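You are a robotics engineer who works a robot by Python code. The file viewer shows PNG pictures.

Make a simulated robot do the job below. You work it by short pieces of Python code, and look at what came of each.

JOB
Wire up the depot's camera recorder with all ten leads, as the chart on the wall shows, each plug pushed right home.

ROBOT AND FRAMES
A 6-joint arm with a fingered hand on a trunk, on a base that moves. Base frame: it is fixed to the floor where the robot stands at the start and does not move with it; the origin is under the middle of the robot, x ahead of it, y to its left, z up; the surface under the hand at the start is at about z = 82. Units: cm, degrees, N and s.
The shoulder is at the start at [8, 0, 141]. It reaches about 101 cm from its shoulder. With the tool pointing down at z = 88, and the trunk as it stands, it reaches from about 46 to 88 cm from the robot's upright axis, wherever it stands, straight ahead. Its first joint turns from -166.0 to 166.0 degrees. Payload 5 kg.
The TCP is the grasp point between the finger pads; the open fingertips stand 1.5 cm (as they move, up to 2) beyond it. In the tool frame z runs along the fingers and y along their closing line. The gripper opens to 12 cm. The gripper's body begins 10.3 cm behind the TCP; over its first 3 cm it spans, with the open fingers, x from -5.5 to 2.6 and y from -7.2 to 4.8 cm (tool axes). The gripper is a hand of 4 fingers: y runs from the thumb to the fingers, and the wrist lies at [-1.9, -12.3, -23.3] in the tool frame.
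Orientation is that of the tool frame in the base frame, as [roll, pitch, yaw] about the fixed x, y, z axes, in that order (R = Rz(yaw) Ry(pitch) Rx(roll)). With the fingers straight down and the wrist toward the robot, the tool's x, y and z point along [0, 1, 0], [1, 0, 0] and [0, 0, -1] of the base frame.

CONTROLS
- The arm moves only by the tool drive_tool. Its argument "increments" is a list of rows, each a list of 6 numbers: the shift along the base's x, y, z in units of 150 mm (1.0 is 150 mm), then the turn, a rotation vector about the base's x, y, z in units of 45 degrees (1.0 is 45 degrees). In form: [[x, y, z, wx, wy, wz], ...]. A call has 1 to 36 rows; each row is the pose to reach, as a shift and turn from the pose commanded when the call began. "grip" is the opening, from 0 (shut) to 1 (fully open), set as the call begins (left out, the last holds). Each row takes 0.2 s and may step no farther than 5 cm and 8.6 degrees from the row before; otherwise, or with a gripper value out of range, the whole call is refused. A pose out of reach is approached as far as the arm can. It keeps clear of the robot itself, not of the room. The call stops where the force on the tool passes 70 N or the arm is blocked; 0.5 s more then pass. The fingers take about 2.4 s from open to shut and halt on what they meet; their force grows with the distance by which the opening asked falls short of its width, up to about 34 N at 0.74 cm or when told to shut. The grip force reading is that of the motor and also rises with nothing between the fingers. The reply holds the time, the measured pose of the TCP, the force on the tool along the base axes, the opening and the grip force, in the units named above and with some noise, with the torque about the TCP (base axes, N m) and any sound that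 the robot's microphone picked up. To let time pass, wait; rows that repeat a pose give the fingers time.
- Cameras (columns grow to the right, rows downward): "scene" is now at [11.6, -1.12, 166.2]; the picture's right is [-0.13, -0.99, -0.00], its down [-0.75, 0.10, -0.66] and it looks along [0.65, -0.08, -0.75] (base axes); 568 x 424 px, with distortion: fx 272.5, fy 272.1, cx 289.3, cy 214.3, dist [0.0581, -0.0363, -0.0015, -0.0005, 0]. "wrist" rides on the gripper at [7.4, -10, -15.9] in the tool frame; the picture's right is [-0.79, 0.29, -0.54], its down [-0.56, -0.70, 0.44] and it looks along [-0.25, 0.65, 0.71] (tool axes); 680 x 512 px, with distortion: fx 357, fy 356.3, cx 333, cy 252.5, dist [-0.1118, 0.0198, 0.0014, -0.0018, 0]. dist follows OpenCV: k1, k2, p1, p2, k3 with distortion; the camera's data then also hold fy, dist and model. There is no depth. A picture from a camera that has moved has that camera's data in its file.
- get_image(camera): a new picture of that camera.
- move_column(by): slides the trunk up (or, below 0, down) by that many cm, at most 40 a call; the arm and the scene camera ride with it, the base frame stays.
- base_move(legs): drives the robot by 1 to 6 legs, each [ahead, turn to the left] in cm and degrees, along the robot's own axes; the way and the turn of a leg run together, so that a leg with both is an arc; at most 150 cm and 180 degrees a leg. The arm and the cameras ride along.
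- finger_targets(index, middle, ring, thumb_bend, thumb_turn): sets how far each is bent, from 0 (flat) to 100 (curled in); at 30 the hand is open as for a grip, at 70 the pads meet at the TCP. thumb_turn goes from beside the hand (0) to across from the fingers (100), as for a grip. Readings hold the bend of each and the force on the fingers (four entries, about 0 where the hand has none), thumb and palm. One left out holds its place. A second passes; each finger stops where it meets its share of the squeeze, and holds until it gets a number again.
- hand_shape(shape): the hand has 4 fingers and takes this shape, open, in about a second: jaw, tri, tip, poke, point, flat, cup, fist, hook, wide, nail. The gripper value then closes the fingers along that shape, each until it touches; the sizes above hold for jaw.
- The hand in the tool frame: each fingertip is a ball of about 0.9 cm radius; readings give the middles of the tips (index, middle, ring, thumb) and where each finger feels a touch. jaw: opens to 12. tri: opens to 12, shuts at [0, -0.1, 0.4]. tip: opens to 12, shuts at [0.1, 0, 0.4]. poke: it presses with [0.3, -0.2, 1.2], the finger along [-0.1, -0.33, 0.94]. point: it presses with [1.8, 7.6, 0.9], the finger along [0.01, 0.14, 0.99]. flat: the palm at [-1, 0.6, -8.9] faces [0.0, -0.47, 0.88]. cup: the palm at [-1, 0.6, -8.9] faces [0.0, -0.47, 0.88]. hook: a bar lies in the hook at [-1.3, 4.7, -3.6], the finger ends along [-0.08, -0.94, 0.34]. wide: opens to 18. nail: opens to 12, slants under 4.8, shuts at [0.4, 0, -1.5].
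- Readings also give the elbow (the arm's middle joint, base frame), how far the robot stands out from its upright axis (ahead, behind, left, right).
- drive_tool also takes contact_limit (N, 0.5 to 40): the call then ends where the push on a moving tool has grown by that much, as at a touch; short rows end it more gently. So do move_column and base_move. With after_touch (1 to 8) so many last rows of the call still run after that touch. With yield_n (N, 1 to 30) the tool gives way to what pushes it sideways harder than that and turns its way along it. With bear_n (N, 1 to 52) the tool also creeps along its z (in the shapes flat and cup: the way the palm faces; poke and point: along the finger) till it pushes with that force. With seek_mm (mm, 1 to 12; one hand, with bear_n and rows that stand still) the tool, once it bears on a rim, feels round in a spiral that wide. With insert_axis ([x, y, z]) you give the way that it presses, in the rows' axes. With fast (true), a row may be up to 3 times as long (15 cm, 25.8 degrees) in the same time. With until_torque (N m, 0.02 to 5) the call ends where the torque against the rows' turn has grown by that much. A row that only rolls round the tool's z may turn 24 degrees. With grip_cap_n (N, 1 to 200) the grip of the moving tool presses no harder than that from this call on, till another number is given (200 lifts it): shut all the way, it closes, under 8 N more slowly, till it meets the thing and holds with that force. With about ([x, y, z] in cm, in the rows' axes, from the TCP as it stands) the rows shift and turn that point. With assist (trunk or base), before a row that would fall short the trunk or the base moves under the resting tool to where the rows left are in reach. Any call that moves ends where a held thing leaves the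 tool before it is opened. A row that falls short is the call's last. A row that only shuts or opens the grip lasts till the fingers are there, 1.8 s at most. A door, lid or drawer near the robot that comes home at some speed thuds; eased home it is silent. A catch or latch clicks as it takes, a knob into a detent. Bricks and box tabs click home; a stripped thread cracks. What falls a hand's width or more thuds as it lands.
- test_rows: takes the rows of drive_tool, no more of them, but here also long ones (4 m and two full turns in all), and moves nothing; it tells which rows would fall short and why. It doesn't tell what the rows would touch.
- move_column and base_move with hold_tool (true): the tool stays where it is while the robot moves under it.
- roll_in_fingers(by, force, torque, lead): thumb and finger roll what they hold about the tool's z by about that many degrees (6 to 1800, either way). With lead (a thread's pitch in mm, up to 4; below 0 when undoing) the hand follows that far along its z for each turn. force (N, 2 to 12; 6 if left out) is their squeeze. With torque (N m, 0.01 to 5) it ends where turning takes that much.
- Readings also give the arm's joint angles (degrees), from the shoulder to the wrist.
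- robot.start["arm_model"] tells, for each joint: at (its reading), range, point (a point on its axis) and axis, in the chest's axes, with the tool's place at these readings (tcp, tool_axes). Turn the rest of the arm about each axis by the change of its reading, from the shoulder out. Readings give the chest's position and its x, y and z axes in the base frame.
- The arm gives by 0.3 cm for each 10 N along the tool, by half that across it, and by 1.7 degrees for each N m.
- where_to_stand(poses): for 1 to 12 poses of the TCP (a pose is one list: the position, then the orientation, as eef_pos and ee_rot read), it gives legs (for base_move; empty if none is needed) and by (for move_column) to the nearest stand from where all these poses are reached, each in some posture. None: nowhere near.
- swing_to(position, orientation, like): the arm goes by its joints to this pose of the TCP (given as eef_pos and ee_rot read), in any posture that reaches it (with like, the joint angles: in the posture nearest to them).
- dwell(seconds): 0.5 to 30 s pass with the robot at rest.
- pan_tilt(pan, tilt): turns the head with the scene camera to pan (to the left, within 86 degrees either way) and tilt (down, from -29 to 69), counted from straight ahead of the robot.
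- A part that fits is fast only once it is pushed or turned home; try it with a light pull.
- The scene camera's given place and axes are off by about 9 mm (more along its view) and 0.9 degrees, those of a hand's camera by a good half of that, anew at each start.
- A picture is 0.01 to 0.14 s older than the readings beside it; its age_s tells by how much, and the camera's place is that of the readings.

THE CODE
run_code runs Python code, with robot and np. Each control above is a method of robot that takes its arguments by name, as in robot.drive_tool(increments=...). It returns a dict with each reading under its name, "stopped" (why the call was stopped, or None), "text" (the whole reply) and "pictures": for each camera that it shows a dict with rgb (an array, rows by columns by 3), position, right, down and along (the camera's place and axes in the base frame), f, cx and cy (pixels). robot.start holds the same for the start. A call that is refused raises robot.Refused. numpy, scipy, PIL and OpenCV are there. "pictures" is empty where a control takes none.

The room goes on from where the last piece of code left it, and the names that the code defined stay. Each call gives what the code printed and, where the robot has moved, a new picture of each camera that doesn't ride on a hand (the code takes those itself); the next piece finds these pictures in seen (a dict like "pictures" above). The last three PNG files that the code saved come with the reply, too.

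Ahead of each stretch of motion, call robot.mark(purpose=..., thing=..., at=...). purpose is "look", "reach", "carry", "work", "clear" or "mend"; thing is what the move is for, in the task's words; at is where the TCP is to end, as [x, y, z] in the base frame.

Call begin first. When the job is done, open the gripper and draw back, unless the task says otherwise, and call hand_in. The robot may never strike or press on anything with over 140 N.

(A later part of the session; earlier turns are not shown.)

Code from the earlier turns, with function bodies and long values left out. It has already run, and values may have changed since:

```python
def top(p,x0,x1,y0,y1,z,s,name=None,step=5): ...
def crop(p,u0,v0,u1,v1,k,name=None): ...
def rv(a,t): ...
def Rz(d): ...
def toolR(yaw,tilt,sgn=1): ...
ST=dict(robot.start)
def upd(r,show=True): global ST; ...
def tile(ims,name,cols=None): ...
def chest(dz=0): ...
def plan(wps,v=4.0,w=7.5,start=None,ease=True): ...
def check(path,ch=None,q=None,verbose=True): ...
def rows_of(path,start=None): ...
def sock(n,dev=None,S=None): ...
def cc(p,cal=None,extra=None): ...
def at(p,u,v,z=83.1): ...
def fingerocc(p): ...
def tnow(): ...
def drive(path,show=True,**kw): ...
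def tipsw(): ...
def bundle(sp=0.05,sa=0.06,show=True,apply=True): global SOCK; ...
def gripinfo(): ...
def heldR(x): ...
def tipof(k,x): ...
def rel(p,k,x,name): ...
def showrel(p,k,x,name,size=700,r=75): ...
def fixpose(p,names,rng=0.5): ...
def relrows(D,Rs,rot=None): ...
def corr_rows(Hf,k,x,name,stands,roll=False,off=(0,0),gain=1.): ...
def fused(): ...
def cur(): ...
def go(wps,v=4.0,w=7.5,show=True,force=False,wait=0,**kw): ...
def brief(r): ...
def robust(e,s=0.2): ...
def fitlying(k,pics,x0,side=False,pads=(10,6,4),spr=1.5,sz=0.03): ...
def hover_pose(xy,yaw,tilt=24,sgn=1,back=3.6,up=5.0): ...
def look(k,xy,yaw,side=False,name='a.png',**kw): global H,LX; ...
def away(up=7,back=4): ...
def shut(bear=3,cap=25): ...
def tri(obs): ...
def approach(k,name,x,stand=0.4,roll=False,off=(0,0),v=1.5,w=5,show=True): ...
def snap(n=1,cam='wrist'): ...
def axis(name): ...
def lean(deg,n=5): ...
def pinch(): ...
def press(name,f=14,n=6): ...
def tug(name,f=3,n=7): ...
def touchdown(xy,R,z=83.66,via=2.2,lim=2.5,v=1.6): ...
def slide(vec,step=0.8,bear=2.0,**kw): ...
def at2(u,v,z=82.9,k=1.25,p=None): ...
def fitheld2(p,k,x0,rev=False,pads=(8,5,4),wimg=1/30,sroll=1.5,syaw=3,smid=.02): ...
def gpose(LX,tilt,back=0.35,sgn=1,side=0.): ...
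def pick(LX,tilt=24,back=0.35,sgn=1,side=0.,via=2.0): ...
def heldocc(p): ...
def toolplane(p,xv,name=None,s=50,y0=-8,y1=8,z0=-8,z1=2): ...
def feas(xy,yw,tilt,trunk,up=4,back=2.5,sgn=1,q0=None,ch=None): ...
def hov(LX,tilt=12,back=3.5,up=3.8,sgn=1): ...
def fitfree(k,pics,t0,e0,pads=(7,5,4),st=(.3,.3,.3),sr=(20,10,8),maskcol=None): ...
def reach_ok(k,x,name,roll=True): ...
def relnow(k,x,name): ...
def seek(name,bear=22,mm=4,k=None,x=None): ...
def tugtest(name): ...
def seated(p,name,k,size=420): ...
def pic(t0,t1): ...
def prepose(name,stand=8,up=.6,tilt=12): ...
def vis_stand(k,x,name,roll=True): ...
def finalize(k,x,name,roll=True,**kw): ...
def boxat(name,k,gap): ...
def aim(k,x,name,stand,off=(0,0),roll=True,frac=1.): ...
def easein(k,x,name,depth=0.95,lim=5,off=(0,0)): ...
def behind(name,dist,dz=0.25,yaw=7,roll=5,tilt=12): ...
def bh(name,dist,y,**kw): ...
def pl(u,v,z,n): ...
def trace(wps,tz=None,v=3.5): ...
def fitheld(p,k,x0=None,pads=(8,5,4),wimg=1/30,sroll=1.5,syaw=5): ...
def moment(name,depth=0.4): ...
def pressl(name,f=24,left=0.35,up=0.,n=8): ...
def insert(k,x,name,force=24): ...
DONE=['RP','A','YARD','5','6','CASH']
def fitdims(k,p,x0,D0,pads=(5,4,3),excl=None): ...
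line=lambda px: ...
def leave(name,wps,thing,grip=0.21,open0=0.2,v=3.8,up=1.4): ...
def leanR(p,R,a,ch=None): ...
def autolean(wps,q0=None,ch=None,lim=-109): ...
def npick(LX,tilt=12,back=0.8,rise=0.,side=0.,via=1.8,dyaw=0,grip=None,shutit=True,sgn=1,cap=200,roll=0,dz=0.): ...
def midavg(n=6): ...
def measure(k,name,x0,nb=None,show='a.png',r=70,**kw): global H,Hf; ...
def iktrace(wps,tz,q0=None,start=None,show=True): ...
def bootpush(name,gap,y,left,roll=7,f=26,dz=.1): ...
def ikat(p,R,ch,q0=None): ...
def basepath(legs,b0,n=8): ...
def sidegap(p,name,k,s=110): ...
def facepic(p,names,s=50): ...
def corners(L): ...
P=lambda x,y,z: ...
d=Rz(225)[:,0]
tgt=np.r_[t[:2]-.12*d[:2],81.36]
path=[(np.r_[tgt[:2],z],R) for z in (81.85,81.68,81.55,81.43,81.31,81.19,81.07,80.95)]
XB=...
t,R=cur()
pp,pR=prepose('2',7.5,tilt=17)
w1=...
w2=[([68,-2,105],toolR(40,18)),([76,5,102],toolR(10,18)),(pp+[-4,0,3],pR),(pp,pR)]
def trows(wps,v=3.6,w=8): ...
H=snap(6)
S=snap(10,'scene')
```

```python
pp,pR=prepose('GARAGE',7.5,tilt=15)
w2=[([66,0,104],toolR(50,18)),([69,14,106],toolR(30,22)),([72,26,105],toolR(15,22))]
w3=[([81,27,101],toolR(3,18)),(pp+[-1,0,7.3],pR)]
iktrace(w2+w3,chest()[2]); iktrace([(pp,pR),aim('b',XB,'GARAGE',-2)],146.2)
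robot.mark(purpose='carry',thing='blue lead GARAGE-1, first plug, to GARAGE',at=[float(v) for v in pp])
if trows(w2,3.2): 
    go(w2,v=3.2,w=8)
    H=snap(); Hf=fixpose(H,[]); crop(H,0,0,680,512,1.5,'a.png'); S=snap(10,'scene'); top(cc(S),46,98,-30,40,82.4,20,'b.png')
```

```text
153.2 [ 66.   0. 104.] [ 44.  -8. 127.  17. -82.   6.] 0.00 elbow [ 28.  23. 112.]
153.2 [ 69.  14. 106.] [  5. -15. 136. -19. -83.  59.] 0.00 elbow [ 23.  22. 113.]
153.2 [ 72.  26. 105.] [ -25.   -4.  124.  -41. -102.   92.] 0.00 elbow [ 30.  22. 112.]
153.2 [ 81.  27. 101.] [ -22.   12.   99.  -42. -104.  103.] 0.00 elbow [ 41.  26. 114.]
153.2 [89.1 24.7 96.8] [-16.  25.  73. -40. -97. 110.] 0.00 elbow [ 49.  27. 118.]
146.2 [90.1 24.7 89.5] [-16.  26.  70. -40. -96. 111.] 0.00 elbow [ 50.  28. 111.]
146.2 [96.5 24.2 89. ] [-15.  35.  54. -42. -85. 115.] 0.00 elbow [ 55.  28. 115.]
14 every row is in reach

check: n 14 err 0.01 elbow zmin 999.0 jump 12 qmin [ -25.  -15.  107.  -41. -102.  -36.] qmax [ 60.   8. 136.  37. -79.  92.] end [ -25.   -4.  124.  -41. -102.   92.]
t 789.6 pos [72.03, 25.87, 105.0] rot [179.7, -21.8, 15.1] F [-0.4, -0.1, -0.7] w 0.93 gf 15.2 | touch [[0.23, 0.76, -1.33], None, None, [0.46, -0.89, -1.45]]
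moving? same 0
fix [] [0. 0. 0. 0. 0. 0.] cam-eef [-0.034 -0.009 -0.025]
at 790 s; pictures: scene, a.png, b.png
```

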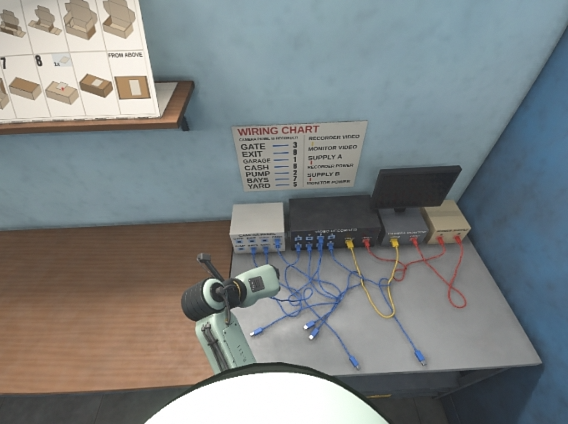

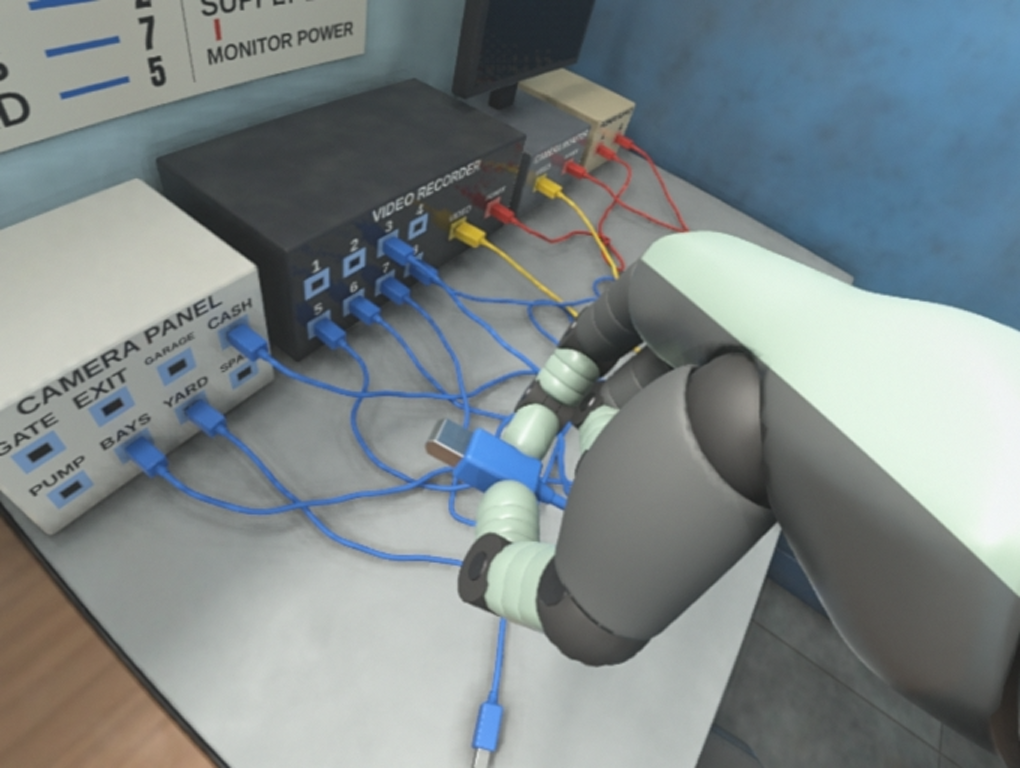

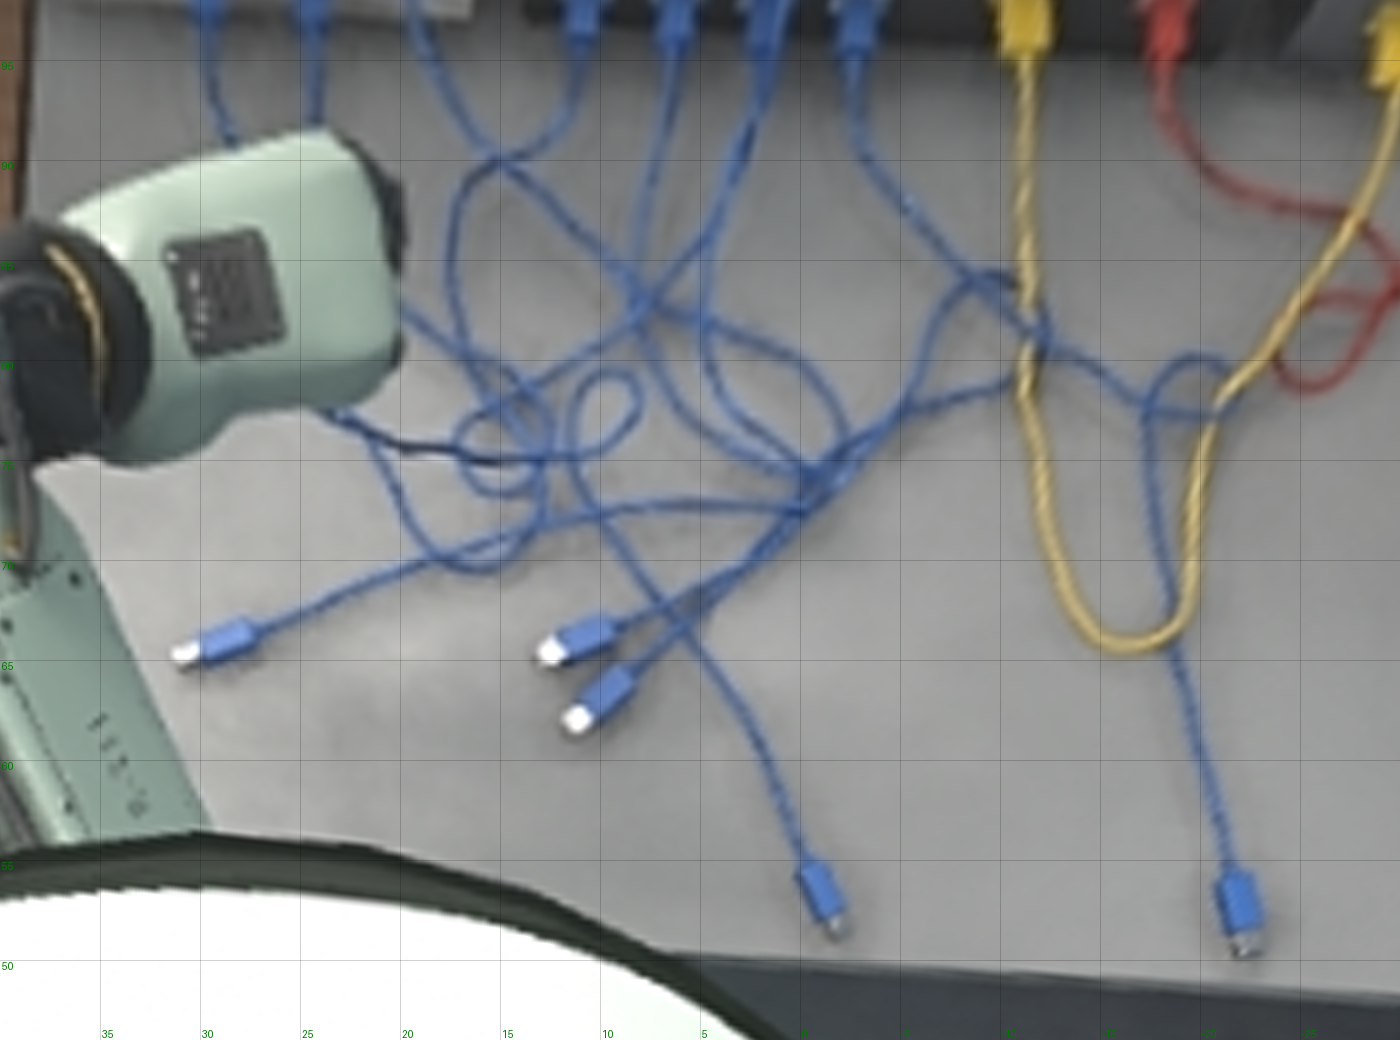

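```python
go(w3,v=3.4); upd(robot.move_column(by=-7))
XB=measure('b','GARAGE',[1.05,-.1,-1.3,-11,0,0],nb=['GARAGE','EXIT','GATE','PUMP']); facepic(Hf,['GARAGE','EXIT','GATE'],80).save('b.png')
```

```text
check: n 7 err 0.00 elbow zmin 113.6 jump 9 qmin [ -24.   -2.   73.  -42. -104.   93.] qmax [-16.  25. 120. -40. -97. 110.] end [-16.  25.  73. -40. -97. 110.]
t 791.6 pos [89.01, 24.79, 96.79] rot [-179.7, -14.8, -3.3] F [0.6, -0.2, 0.2] w 0.89 gf 22.7 | touch [[0.19, 0.67, -1.2], None, None, [0.31, -1.01, -1.32]]
t 793.0 pos [89.01, 24.74, 89.73] rot [-179.7, -15.0, -3.2] F [-0.8, -0.1, 0.0] w 0.97 gf 15.2 | touch [[0.36, 0.64, -1.39], None, None, [0.3, -1.08, -1.52]]
moving? same 1
fix ['GATE', 'PUMP'] [-0.005 -0.01   0.001 -0.002  0.005 -0.001] cam-eef [-0.057 -0.086  0.11 ]
mid [ 0.31 -0.14 -1.32] held [  0.93   -0.155  -1.116 -11.927   1.123   0.65 ] dims [2.65 1.52 1.24 1.22] rms 2.3 | tip rel [-5.408  0.113  0.772] ang [ 0.942 -3.056  1.27 ]
at 793 s; pictures: scene, a.png, b.png
```

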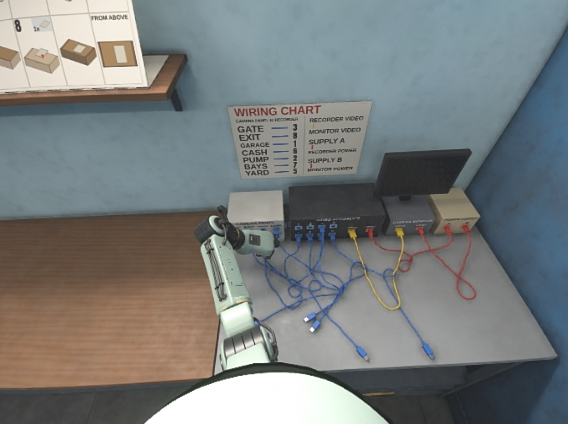

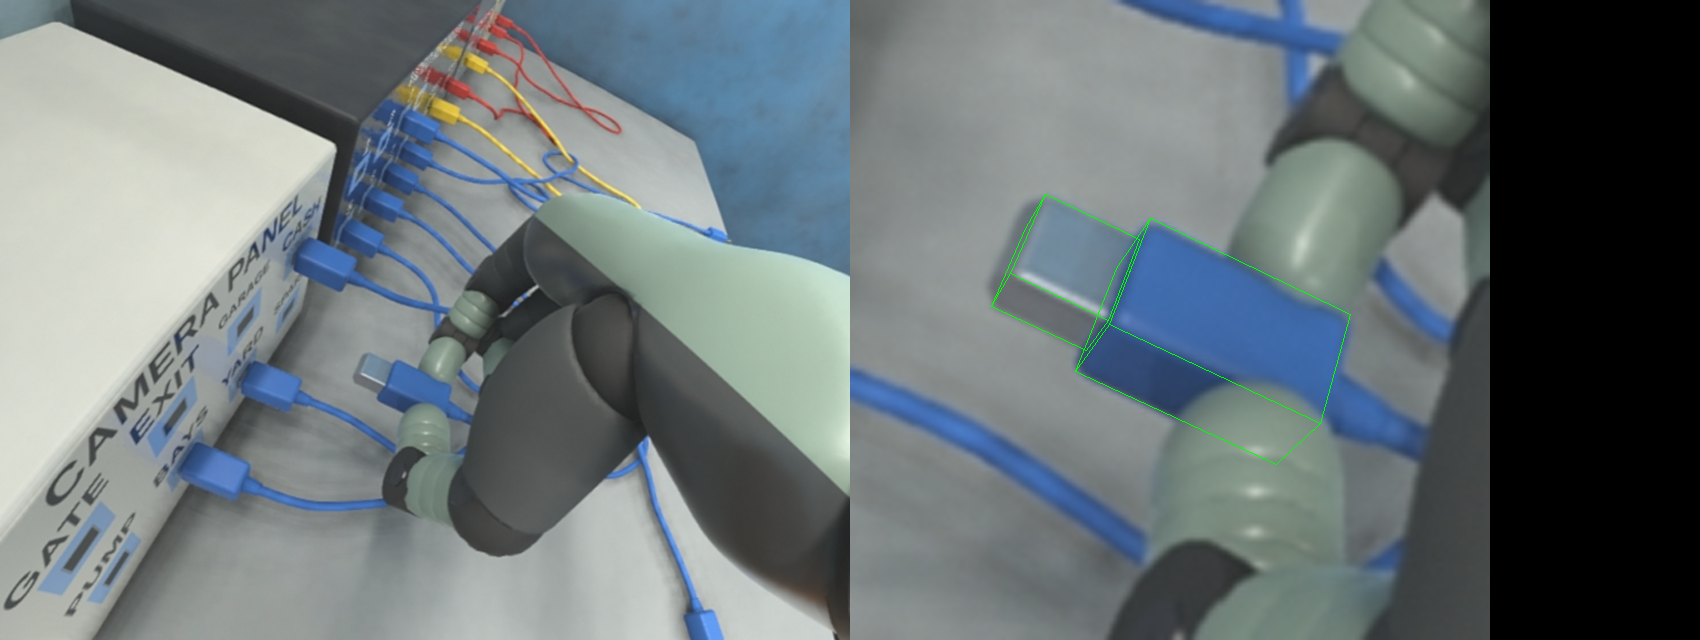

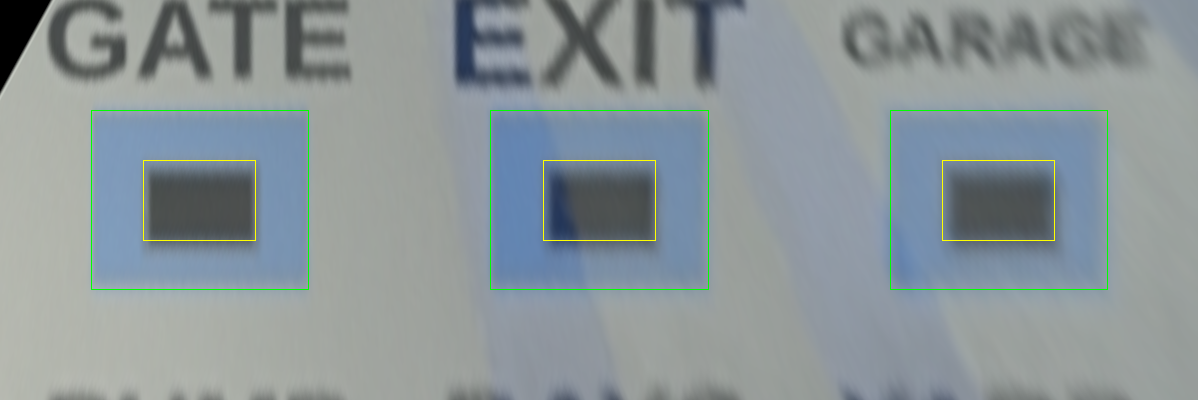

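```python
def home(name,off=(-.08,-.1),mm=3):
    assert reach_ok('b',XB,name)
    robot.mark(purpose='work',thing='blue lead plug into socket '+name,at=[float(v) for v in aim('b',XB,name,-1.22)[0]])
    d=easein('b',XB,name,off=off); print(ST['finger forces'],ST['fingertips'])
    H=snap(); Hq=fixpose(H,[]); tile([crop(H,0,0,680,512,1.25),showrel(Hq,'b',XB,name,640,55)],'a.png')
    if d[0]<.12 or max(abs(d[1]),abs(d[2]))>.3 or ST['width']<.75: print('check first'); return False
    return finish(name,mm)
def finish(name,mm=3):
    r=seek(name,24,mm,'b',XB); print(relnow('b',XB,name),moment(name),ST['finger forces'],ST['fingertips'])
    if 'snap' in str(r.get('heard')):
        robot.mark(purpose='work',thing='light pull on the plug in socket '+name,at=[float(v) for v in cur()[0]])
        ok=tugtest(name); print('held',ok)
        if ok: DONE.append(name)
        return ok
    return False
print(home('GARAGE'))
S=snap(12,'scene'); top(cc(S),46,98,-30,40,82.4,20,'b.png')
```

```text
deep reach [-14.  41.  45. -39. -89. 115.] 0.00
t 797.1 pos [94.47, 24.21, 89.16] rot [179.1, -11.9, -4.3] F [-1.2, 0.0, 0.0] w 0.86 gf 28.8 | touch [[0.32, 0.7, -1.16], None, None, [0.25, -0.95, -1.23]] | STOP stopped in row 12: the force on the tool changed by as much as was asked; the commanded po
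now [ 0.197 -0.032  0.003] [-0.04, 0.0, -0.09]
[26.5, 0.0, 0.0, 0.0, 23.5, 0.0] [[0.63, 1.33, -1.55], [-1.11, -0.21, -7.04], [-3.31, -0.49, -7.83], [0.21, -1.57, -1.66]]
moving? same 2
fix [] [0. 0. 0. 0. 0. 0.] cam-eef [0.038 0.121 0.068]
t 802.4 pos [95.61, 24.25, 89.2] rot [177.4, -10.6, -4.4] F [-7.2, 1.4, 3.4] w 0.82 gf 34.3 | mean force [-8.35, 1.56, -0.32] | touch [[0.1, 0.58, -0.94], None, None, [0.21, -1.16, -1.18]] | heard snap | the tool went since the first touch [1.08, -0.06, -0.11] | STOP stopped in row 4: it sank and bears again, or is held from two sides; the commanded pose i
[ 1.469  0.01  -0.075] (array([-7.27 ,  0.977,  3.4  ]), array([-0.076,  0.042,  0.027])) [31.8, 0.0, 0.0, 0.0, 30.5, 0.0] [[0.48, 1.36, -1.36], [-1.11, -0.21, -7.04], [-3.31, -0.49, -7.83], [0.12, -1.61, -1.73]]
t 804.1 pos [95.59, 24.21, 89.11] rot [177.4, -10.3, -4.3] F [2.0, 0.6, 0.6] w 0.83 gf 34.0 | mean force [2.27, 0.86, 1.79] | touch [[0.19, 0.58, -1.19], None, None, [0.37, -1.01, -1.18]]
tug: moved -0.12 force 2.0
held True
True
at 804 s; pictures: scene, a.png, b.png
```

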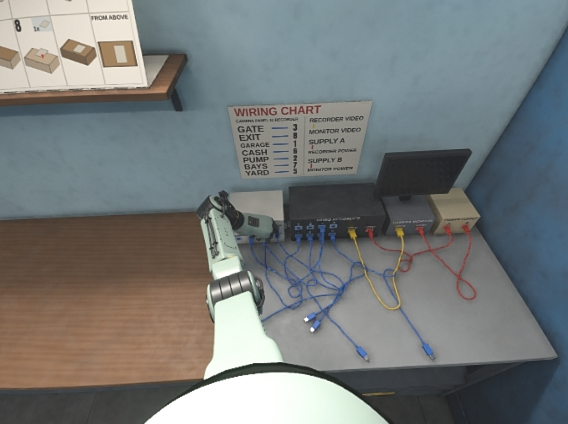

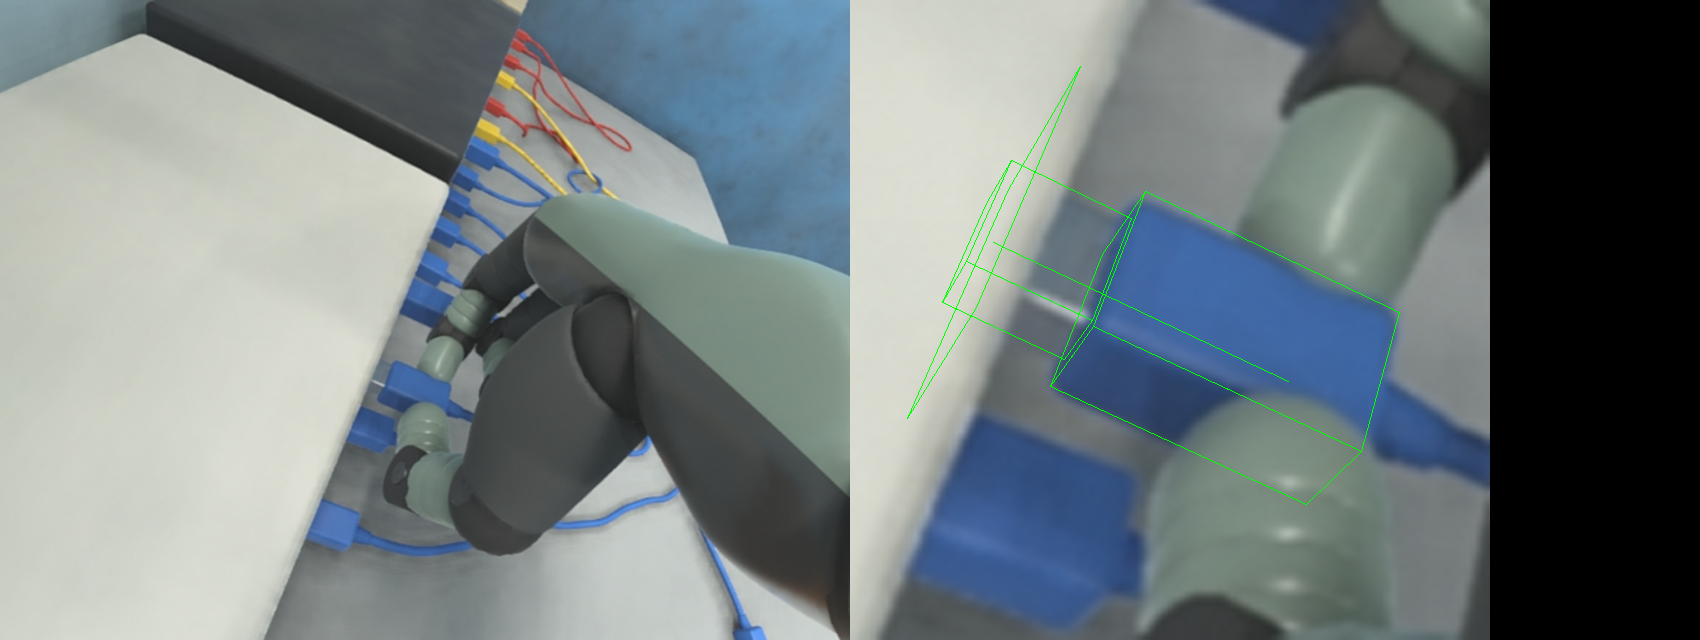

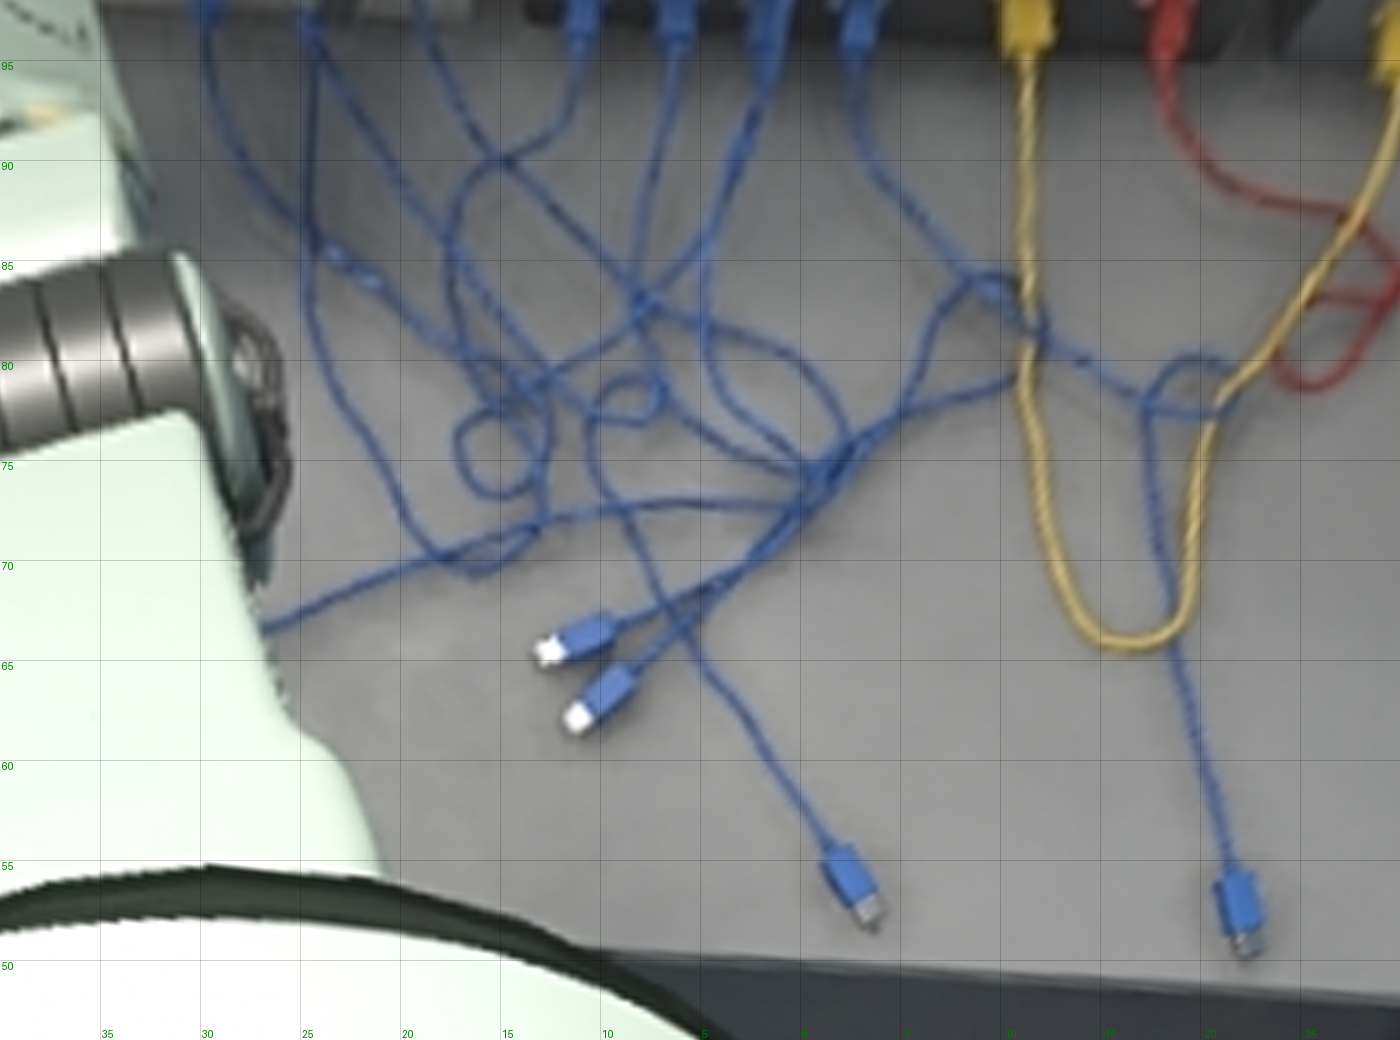

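```python
def leave2(name,wps,thing,grip,open0=0.16,shift=0.15,v=3.8,up=1.4):
    t,R=cur(); Rs=sock(name)[1]; w0=[(t+Rs@[-1.0,shift,up],R)]
    e,ez,j,q=check(plan(w0+wps,v),verbose=False); assert e<.3 and ez>91,(e,ez,q)
    assert trows(w0+wps,v,7.5)
    robot.mark(purpose='clear',thing='plug in socket '+name,at=[float(v_) for v_ in w0[0][0]])
    upd(robot.drive_tool(increments=relrows([[0,0,0],[0,shift,0]],Rs),grip=open0))
    robot.mark(purpose='reach',thing=thing,at=[float(v_) for v_ in wps[-1][0]])
    return go(w0+wps,v=v,grip=grip)
hp,hR=np.array([69.3,6.5,87.0]),toolR(112,12)
wps=[([88,22,94],toolR(8,12)),([77,13,92],toolR(55,12))]
iktrace(wps+[(hp,hR)],chest()[2])
leave2('GARAGE',wps,'blue lead PUMP-2, first plug',grip=0.17)
go([(hp,hR)],v=3.6,grip=0.7)
H=snap(4); Hf=fixpose(H,[]); crop(H,0,0,680,512,1.5,'a.png'); top(cc(Hf),56,76,2,36,83.1,36,'b.png',step=2)
```

```text
146.37 [88. 22. 94.] [-12.  20.  88. -38. -98.  90.] 0.00 elbow [ 47.  26. 110.]
146.37 [77. 13. 92.] [ 13.  -4. 115.  -5. -73.  27.] 0.00 elbow [ 31.  21. 106.]
146.37 [69.3  6.5 87. ] [ 41.   3.  99.  38. -92. -53.] 0.00 elbow [ 34.  18. 106.]
10 every row is in reach

t 805.6 pos [95.46, 24.53, 88.91] rot [177.3, -10.3, -4.4] F [0.3, 3.3, 1.2] w 2.0 gf 0.1 | touch [[0.24, 4.74, -1.74], None, None, None]
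check: n 10 err 0.01 elbow zmin 107.0 jump 20 qmin [-15.  -4.  51. -40. -98.  27.] qmax [ 13.  38. 116.  -5. -73. 112.] end [ 13.  -4. 115.  -5. -73.  27.]
t 808.3 pos [76.82, 12.97, 91.99] rot [-179.7, -11.9, 55.0] F [-0.2, -0.2, 0.0] w 2.07 gf 0.0
check: n 9 err 0.00 elbow zmin 999.0 jump 11 qmin [ 15.  -5.  99.  -1. -92. -53.] qmax [ 41.   3. 115.  38. -72.  21.] end [ 41.   3.  99.  38. -92. -53.]
t 810.6 pos [69.37, 6.49, 87.07] rot [179.6, -11.7, 112.3] F [-1.2, -0.5, -0.9] w 8.63 gf 0.1
fix [] [0. 0. 0. 0. 0. 0.] cam-eef [-0.074 -0.008 -0.001]
at 811 s; pictures: scene, a.png, b.png
```

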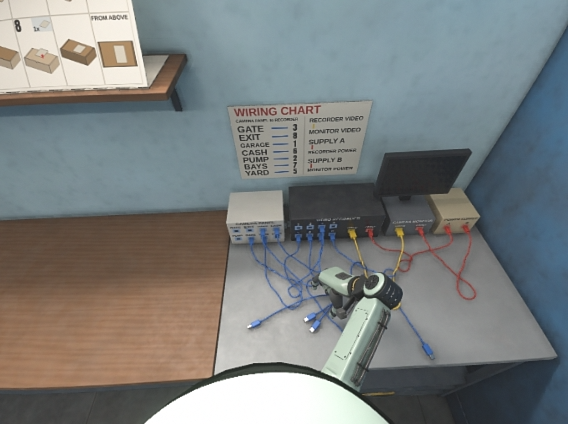

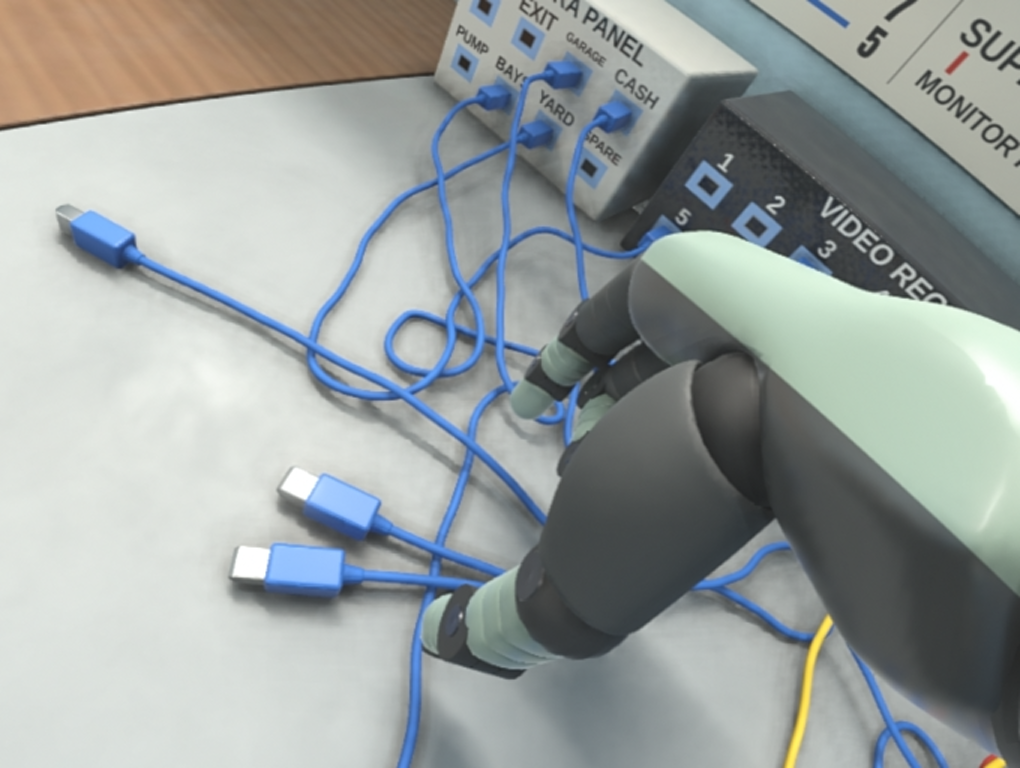

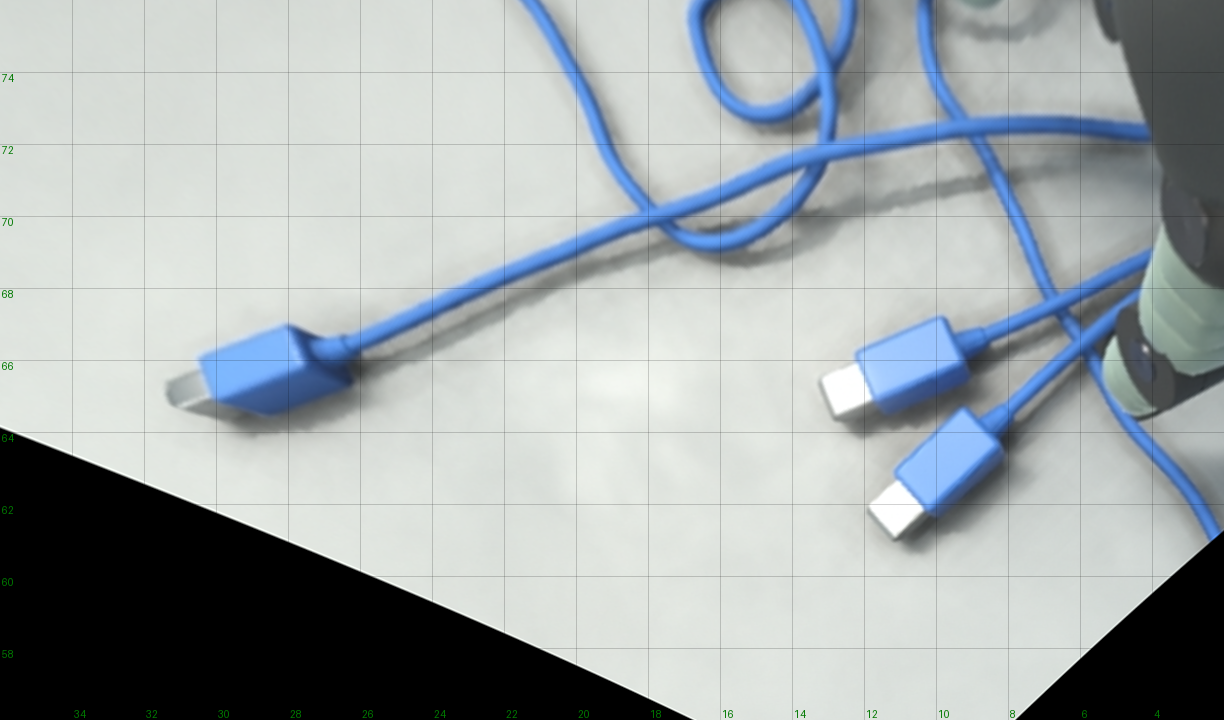

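```python
La,pa,c1=fitlying('b',[Hf],[65.9,10.6,112],pads=(6,4,3)); Lb,pb,c2=fitlying('b',[Hf],[63.1,9.6,135],pads=(6,4,3)); print(La,c1,Lb,c2); print(corners(La),corners(Lb))
th=np.array(ST['fingertips'][3]); Rr=rv(Rz(112)[:,0],np.radians(-12))@toolR(112,12); P=lambda x,y,z:(np.array([x,y,z])-Rr@th,Rr)
g0=(corners(La)[1]*.35+corners(La)[2]*.65+corners(Lb)[4]*.35+corners(Lb)[3]*.65)/2; print(g0,[np.linalg.norm(g0-c_).round(2) for c_ in (*corners(La)[1:3],*corners(Lb)[3:5])])
print('index at',P(*g0,83.2)[0]+Rr@ST['fingertips'][0])
wps=[P(*g0,83.5),P(g0[0]-.6,g0[1]-.6,83.2),P(g0[0]-1.4,g0[1]-2.0,83.2),P(g0[0]-2.7,g0[1]-4.3,83.2)]
trows([P(*g0,85)]+wps,1.5)
```

```text
[ 66.001  10.722 113.906  -0.005  -0.133   0.651] 3.5229239559091012 [ 63.231   9.693 132.502  -0.002   0.875  -0.384] 3.543716944161345
[[65.83  9.2 ]
 [64.76 11.62]
 [64.45 12.8 ]
 [65.51 13.27]
 [66.17 12.24]
 [67.24  9.83]] [[63.56  8.2 ]
 [61.77 10.15]
 [61.09 11.17]
 [61.95 11.95]
 [62.91 11.19]
 [64.69  9.24]]
[63.422 12.035] [np.float64(1.4), np.float64(1.28), np.float64(1.47), np.float64(0.99)]
index at [72.765 15.946 85.192]
11 every row is in reach
at 811 s; pictures: scene
```

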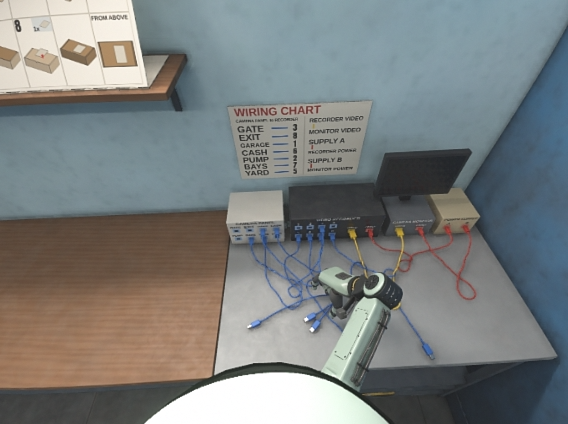

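```python
wps=[P(63.65,11.75,85),P(63.65,11.75,83.5),P(63.2,11.1,83.2),P(62.6,9.8,83.2),P(61.5,8.0,83.2)]
robot.mark(purpose='work',thing='nudge the second plug of the blue lead aside to make room for the grip',at=[float(v) for v in wps[-1][0]])
go(wps[:1],v=2.2,show=False); r=go(wps[1:],v=.9,contact_limit=3.5,show=False); brief(ST)
H=snap(); Hf=fixpose(H,[]); crop(H,0,0,680,512,1.5,'b.png')
if not r['stopped']:
    LX,_,c1=fitlying('b',[Hf],La[:3],pads=(5,4,3)); print(LX,c1)
    gp,gR=gpose(LX[:3],12,.6)
    robot.mark(purpose='reach',thing='blue lead PUMP-2, first plug',at=[float(v) for v in gp])
    go([(gp+[0,0,2.4],gR)],v=.6,w=3,grip=0.2,show=False)
    LX=look('b',LX[:2],LX[2],pads=(5,4,3))
```

```text
t 813.8 pos [68.02, 13.12, 84.7] rot [168.0, -11.8, 114.4] F [0.8, 1.1, 1.1] w 8.74 gf 0.0 | touch [None, None, None, [-0.79, -5.86, 1.32]] | STOP stopped in row 4: the force on the tool changed by as much as was asked; the commanded pos
moving? same 2
fix [] [0. 0. 0. 0. 0. 0.] cam-eef [-0.019  0.07  -0.082]
at 814 s; pictures: scene, b.png
```

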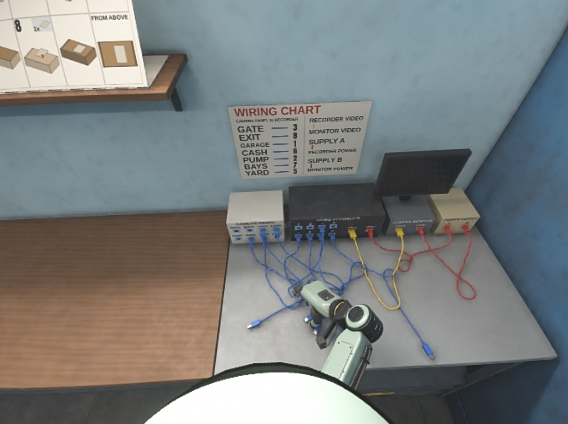

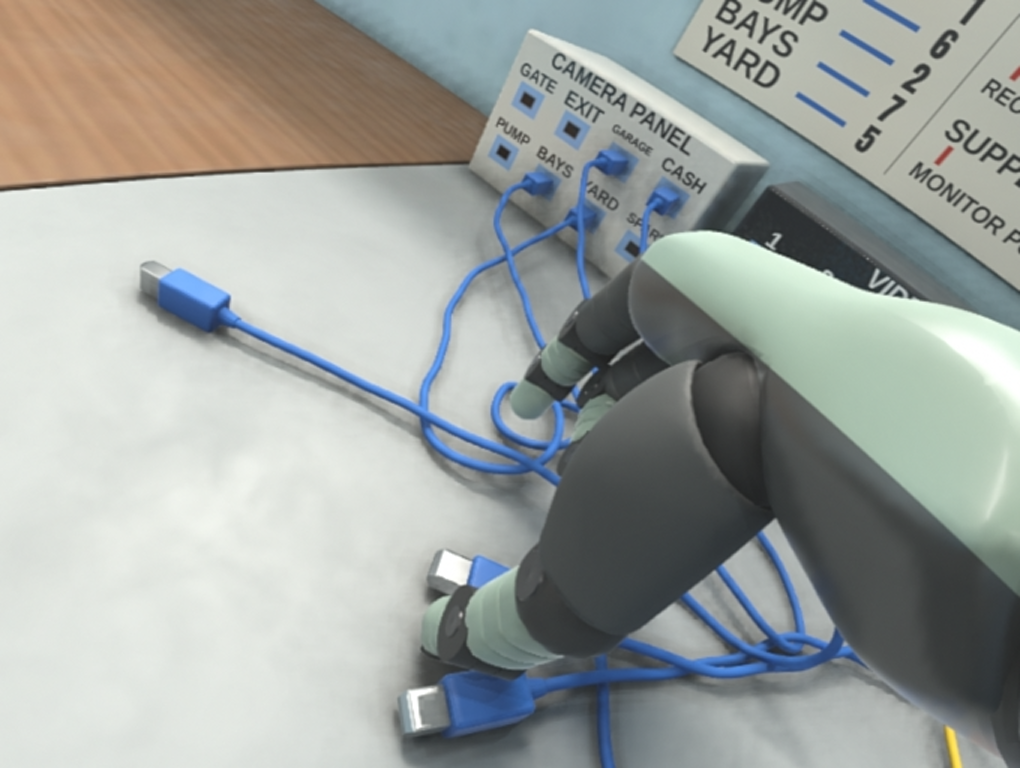

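```python
t,R=cur(); print(t+R@np.array(ST['fingertips'][3]), t+R@np.array(ST['touch'][3]))
r=go([P(62.6,9.8,83.4),P(61.5,8.0,83.4)],v=.9,contact_limit=3.5,show=False); brief(ST)
H=snap(); Hf=fixpose(H,[]); crop(H,0,0,680,512,1.5,'b.png')
if not r['stopped']:
    LX,_,c1=fitlying('b',[Hf],La[:3],pads=(5,4,3)); print(LX,c1)
    gp,gR=gpose(LX[:3],12,.6)
    robot.mark(purpose='reach',thing='blue lead PUMP-2, first plug',at=[float(v) for v in gp])
    go([(gp+[0,0,2.4],gR)],v=.6,w=3,grip=0.2,show=False)
    LX=look('b',LX[:2],LX[2],pads=(5,4,3))
```

```text
[63.166 11.388 83.164] [63.149 10.661 82.041]
t 815.9 pos [66.33, 9.88, 84.76] rot [167.4, -11.5, 115.0] F [0.8, -0.6, 0.3] w 8.83 gf 0.2
fix [] [0. 0. 0. 0. 0. 0.] cam-eef [-0.13  -0.028  0.039]
[ 65.898  10.704 112.399  -0.004  -0.021   0.303] 2.889980000429011
moving? same 2
fix [] [0. 0. 0. 0. 0. 0.] cam-eef [ 0.088  0.028 -0.081]
lying [ 65.897  10.661 111.757  -0.008  -0.312   0.031] rms 3.6
at 818 s; pictures: scene, b.png, a.png
```

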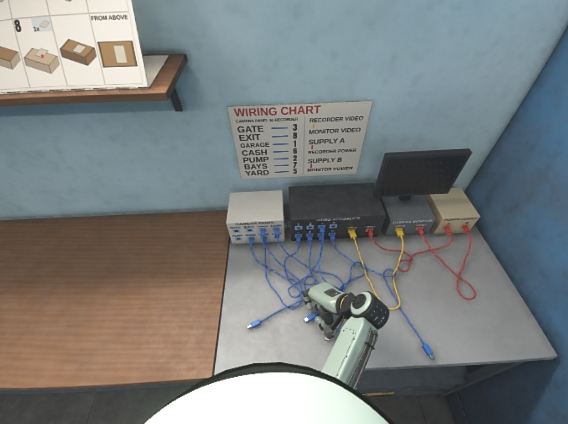

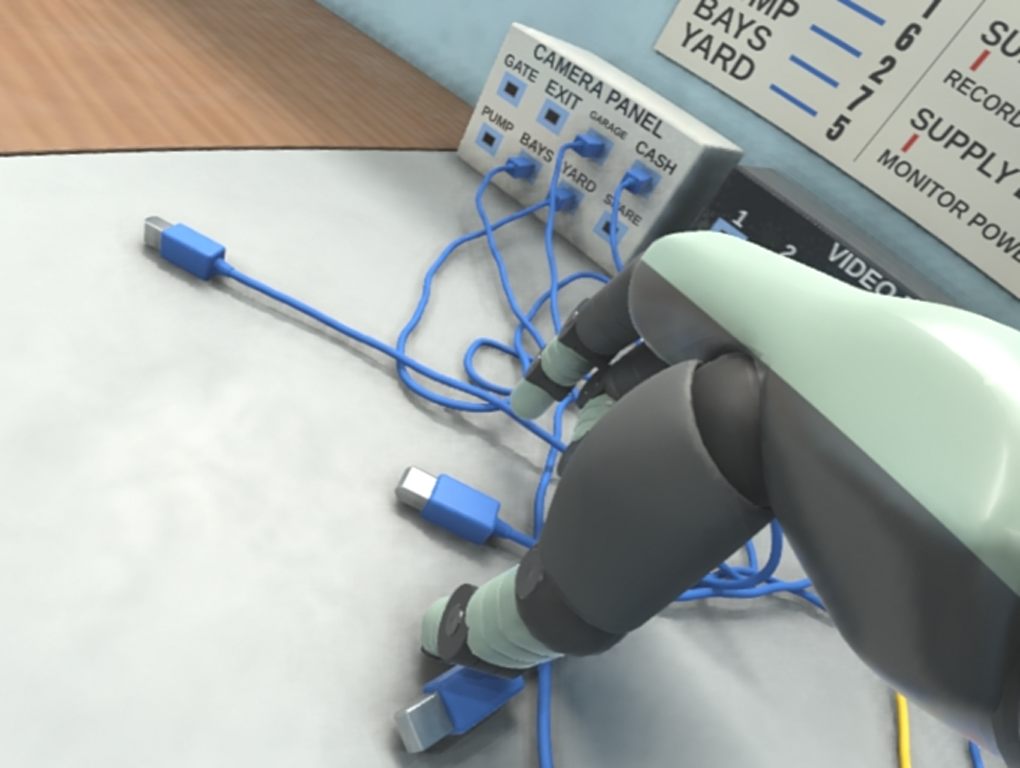

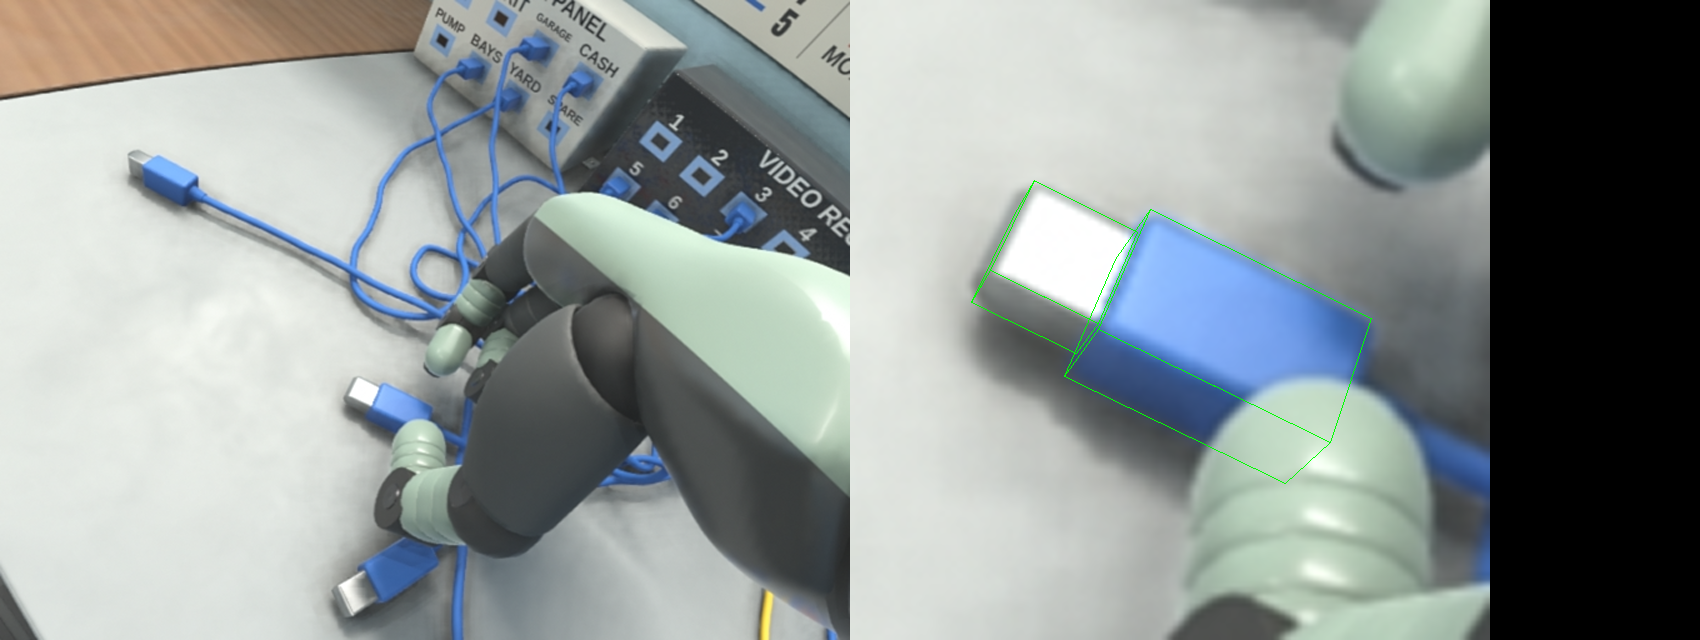

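```python
ok=npick(LX,12,back=0.6,via=1.2)
if ok and .7<ST['width']<1.2:
    t,R=cur(); pp,pR=prepose('PUMP',7.5,tilt=14)
    w1=[(t+[0,.4,1.8],R),([67.5,17,88.5],toolR(95,12)),([71,26,94],toolR(60,14)),([77,32,95.5],toolR(25,18))]
    robot.mark(purpose='carry',thing='blue lead PUMP-2, first plug, to PUMP',at=[float(v) for v in pp])
    if trows(w1,3):
        go(w1,v=3,w=8)
        H=snap(); crop(H,0,0,680,512,1.5,'a.png'); S=snap(10,'scene'); top(cc(S),46,98,-30,40,82.4,20,'b.png')
```

```text
t 820.2 pos [66.05, 10.02, 81.52] rot [-179.8, -12.1, 111.8] F [-0.4, -1.1, 1.5] w 2.47 gf 0.1 | touch [None, None, None, [-0.2, -1.36, -0.67]] | STOP stopped in row 8: the force on the tool changed by as much as was asked; the commanded pos
off [-0.105 -0.033  0.089]
t 822.3 pos [66.06, 10.05, 81.49] rot [-179.9, -12.1, 111.8] F [0.1, 0.7, 3.5] w 0.9 gf 33.7 | mean force [-0.52, 0.31, 3.83] | touch [[0.08, 0.63, -0.92], None, None, [-0.02, -0.89, -1.08]]
[0.59, 1.34, -1.41] [0.26, -1.63, -1.73]
plug centre expected in tool [ 0.865  0.121 -1.13 ]
14 every row is in reach

check: n 14 err 0.01 elbow zmin 999.0 jump 16 qmin [-27. -15. 100. -38. -97. -56.] qmax [ 39.   3. 127.  37. -72.  87.] end [-27.   3. 113. -38. -97.  87.]
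t 825.6 pos [77.14, 31.97, 95.34] rot [-179.7, -17.8, 25.3] F [0.8, 0.0, -1.0] w 0.89 gf 15.4 | touch [[0.17, 0.65, -1.09], None, None, [0.35, -0.93, -1.18]]
moving? same 0
at 826 s; pictures: scene, a.png, b.png
```

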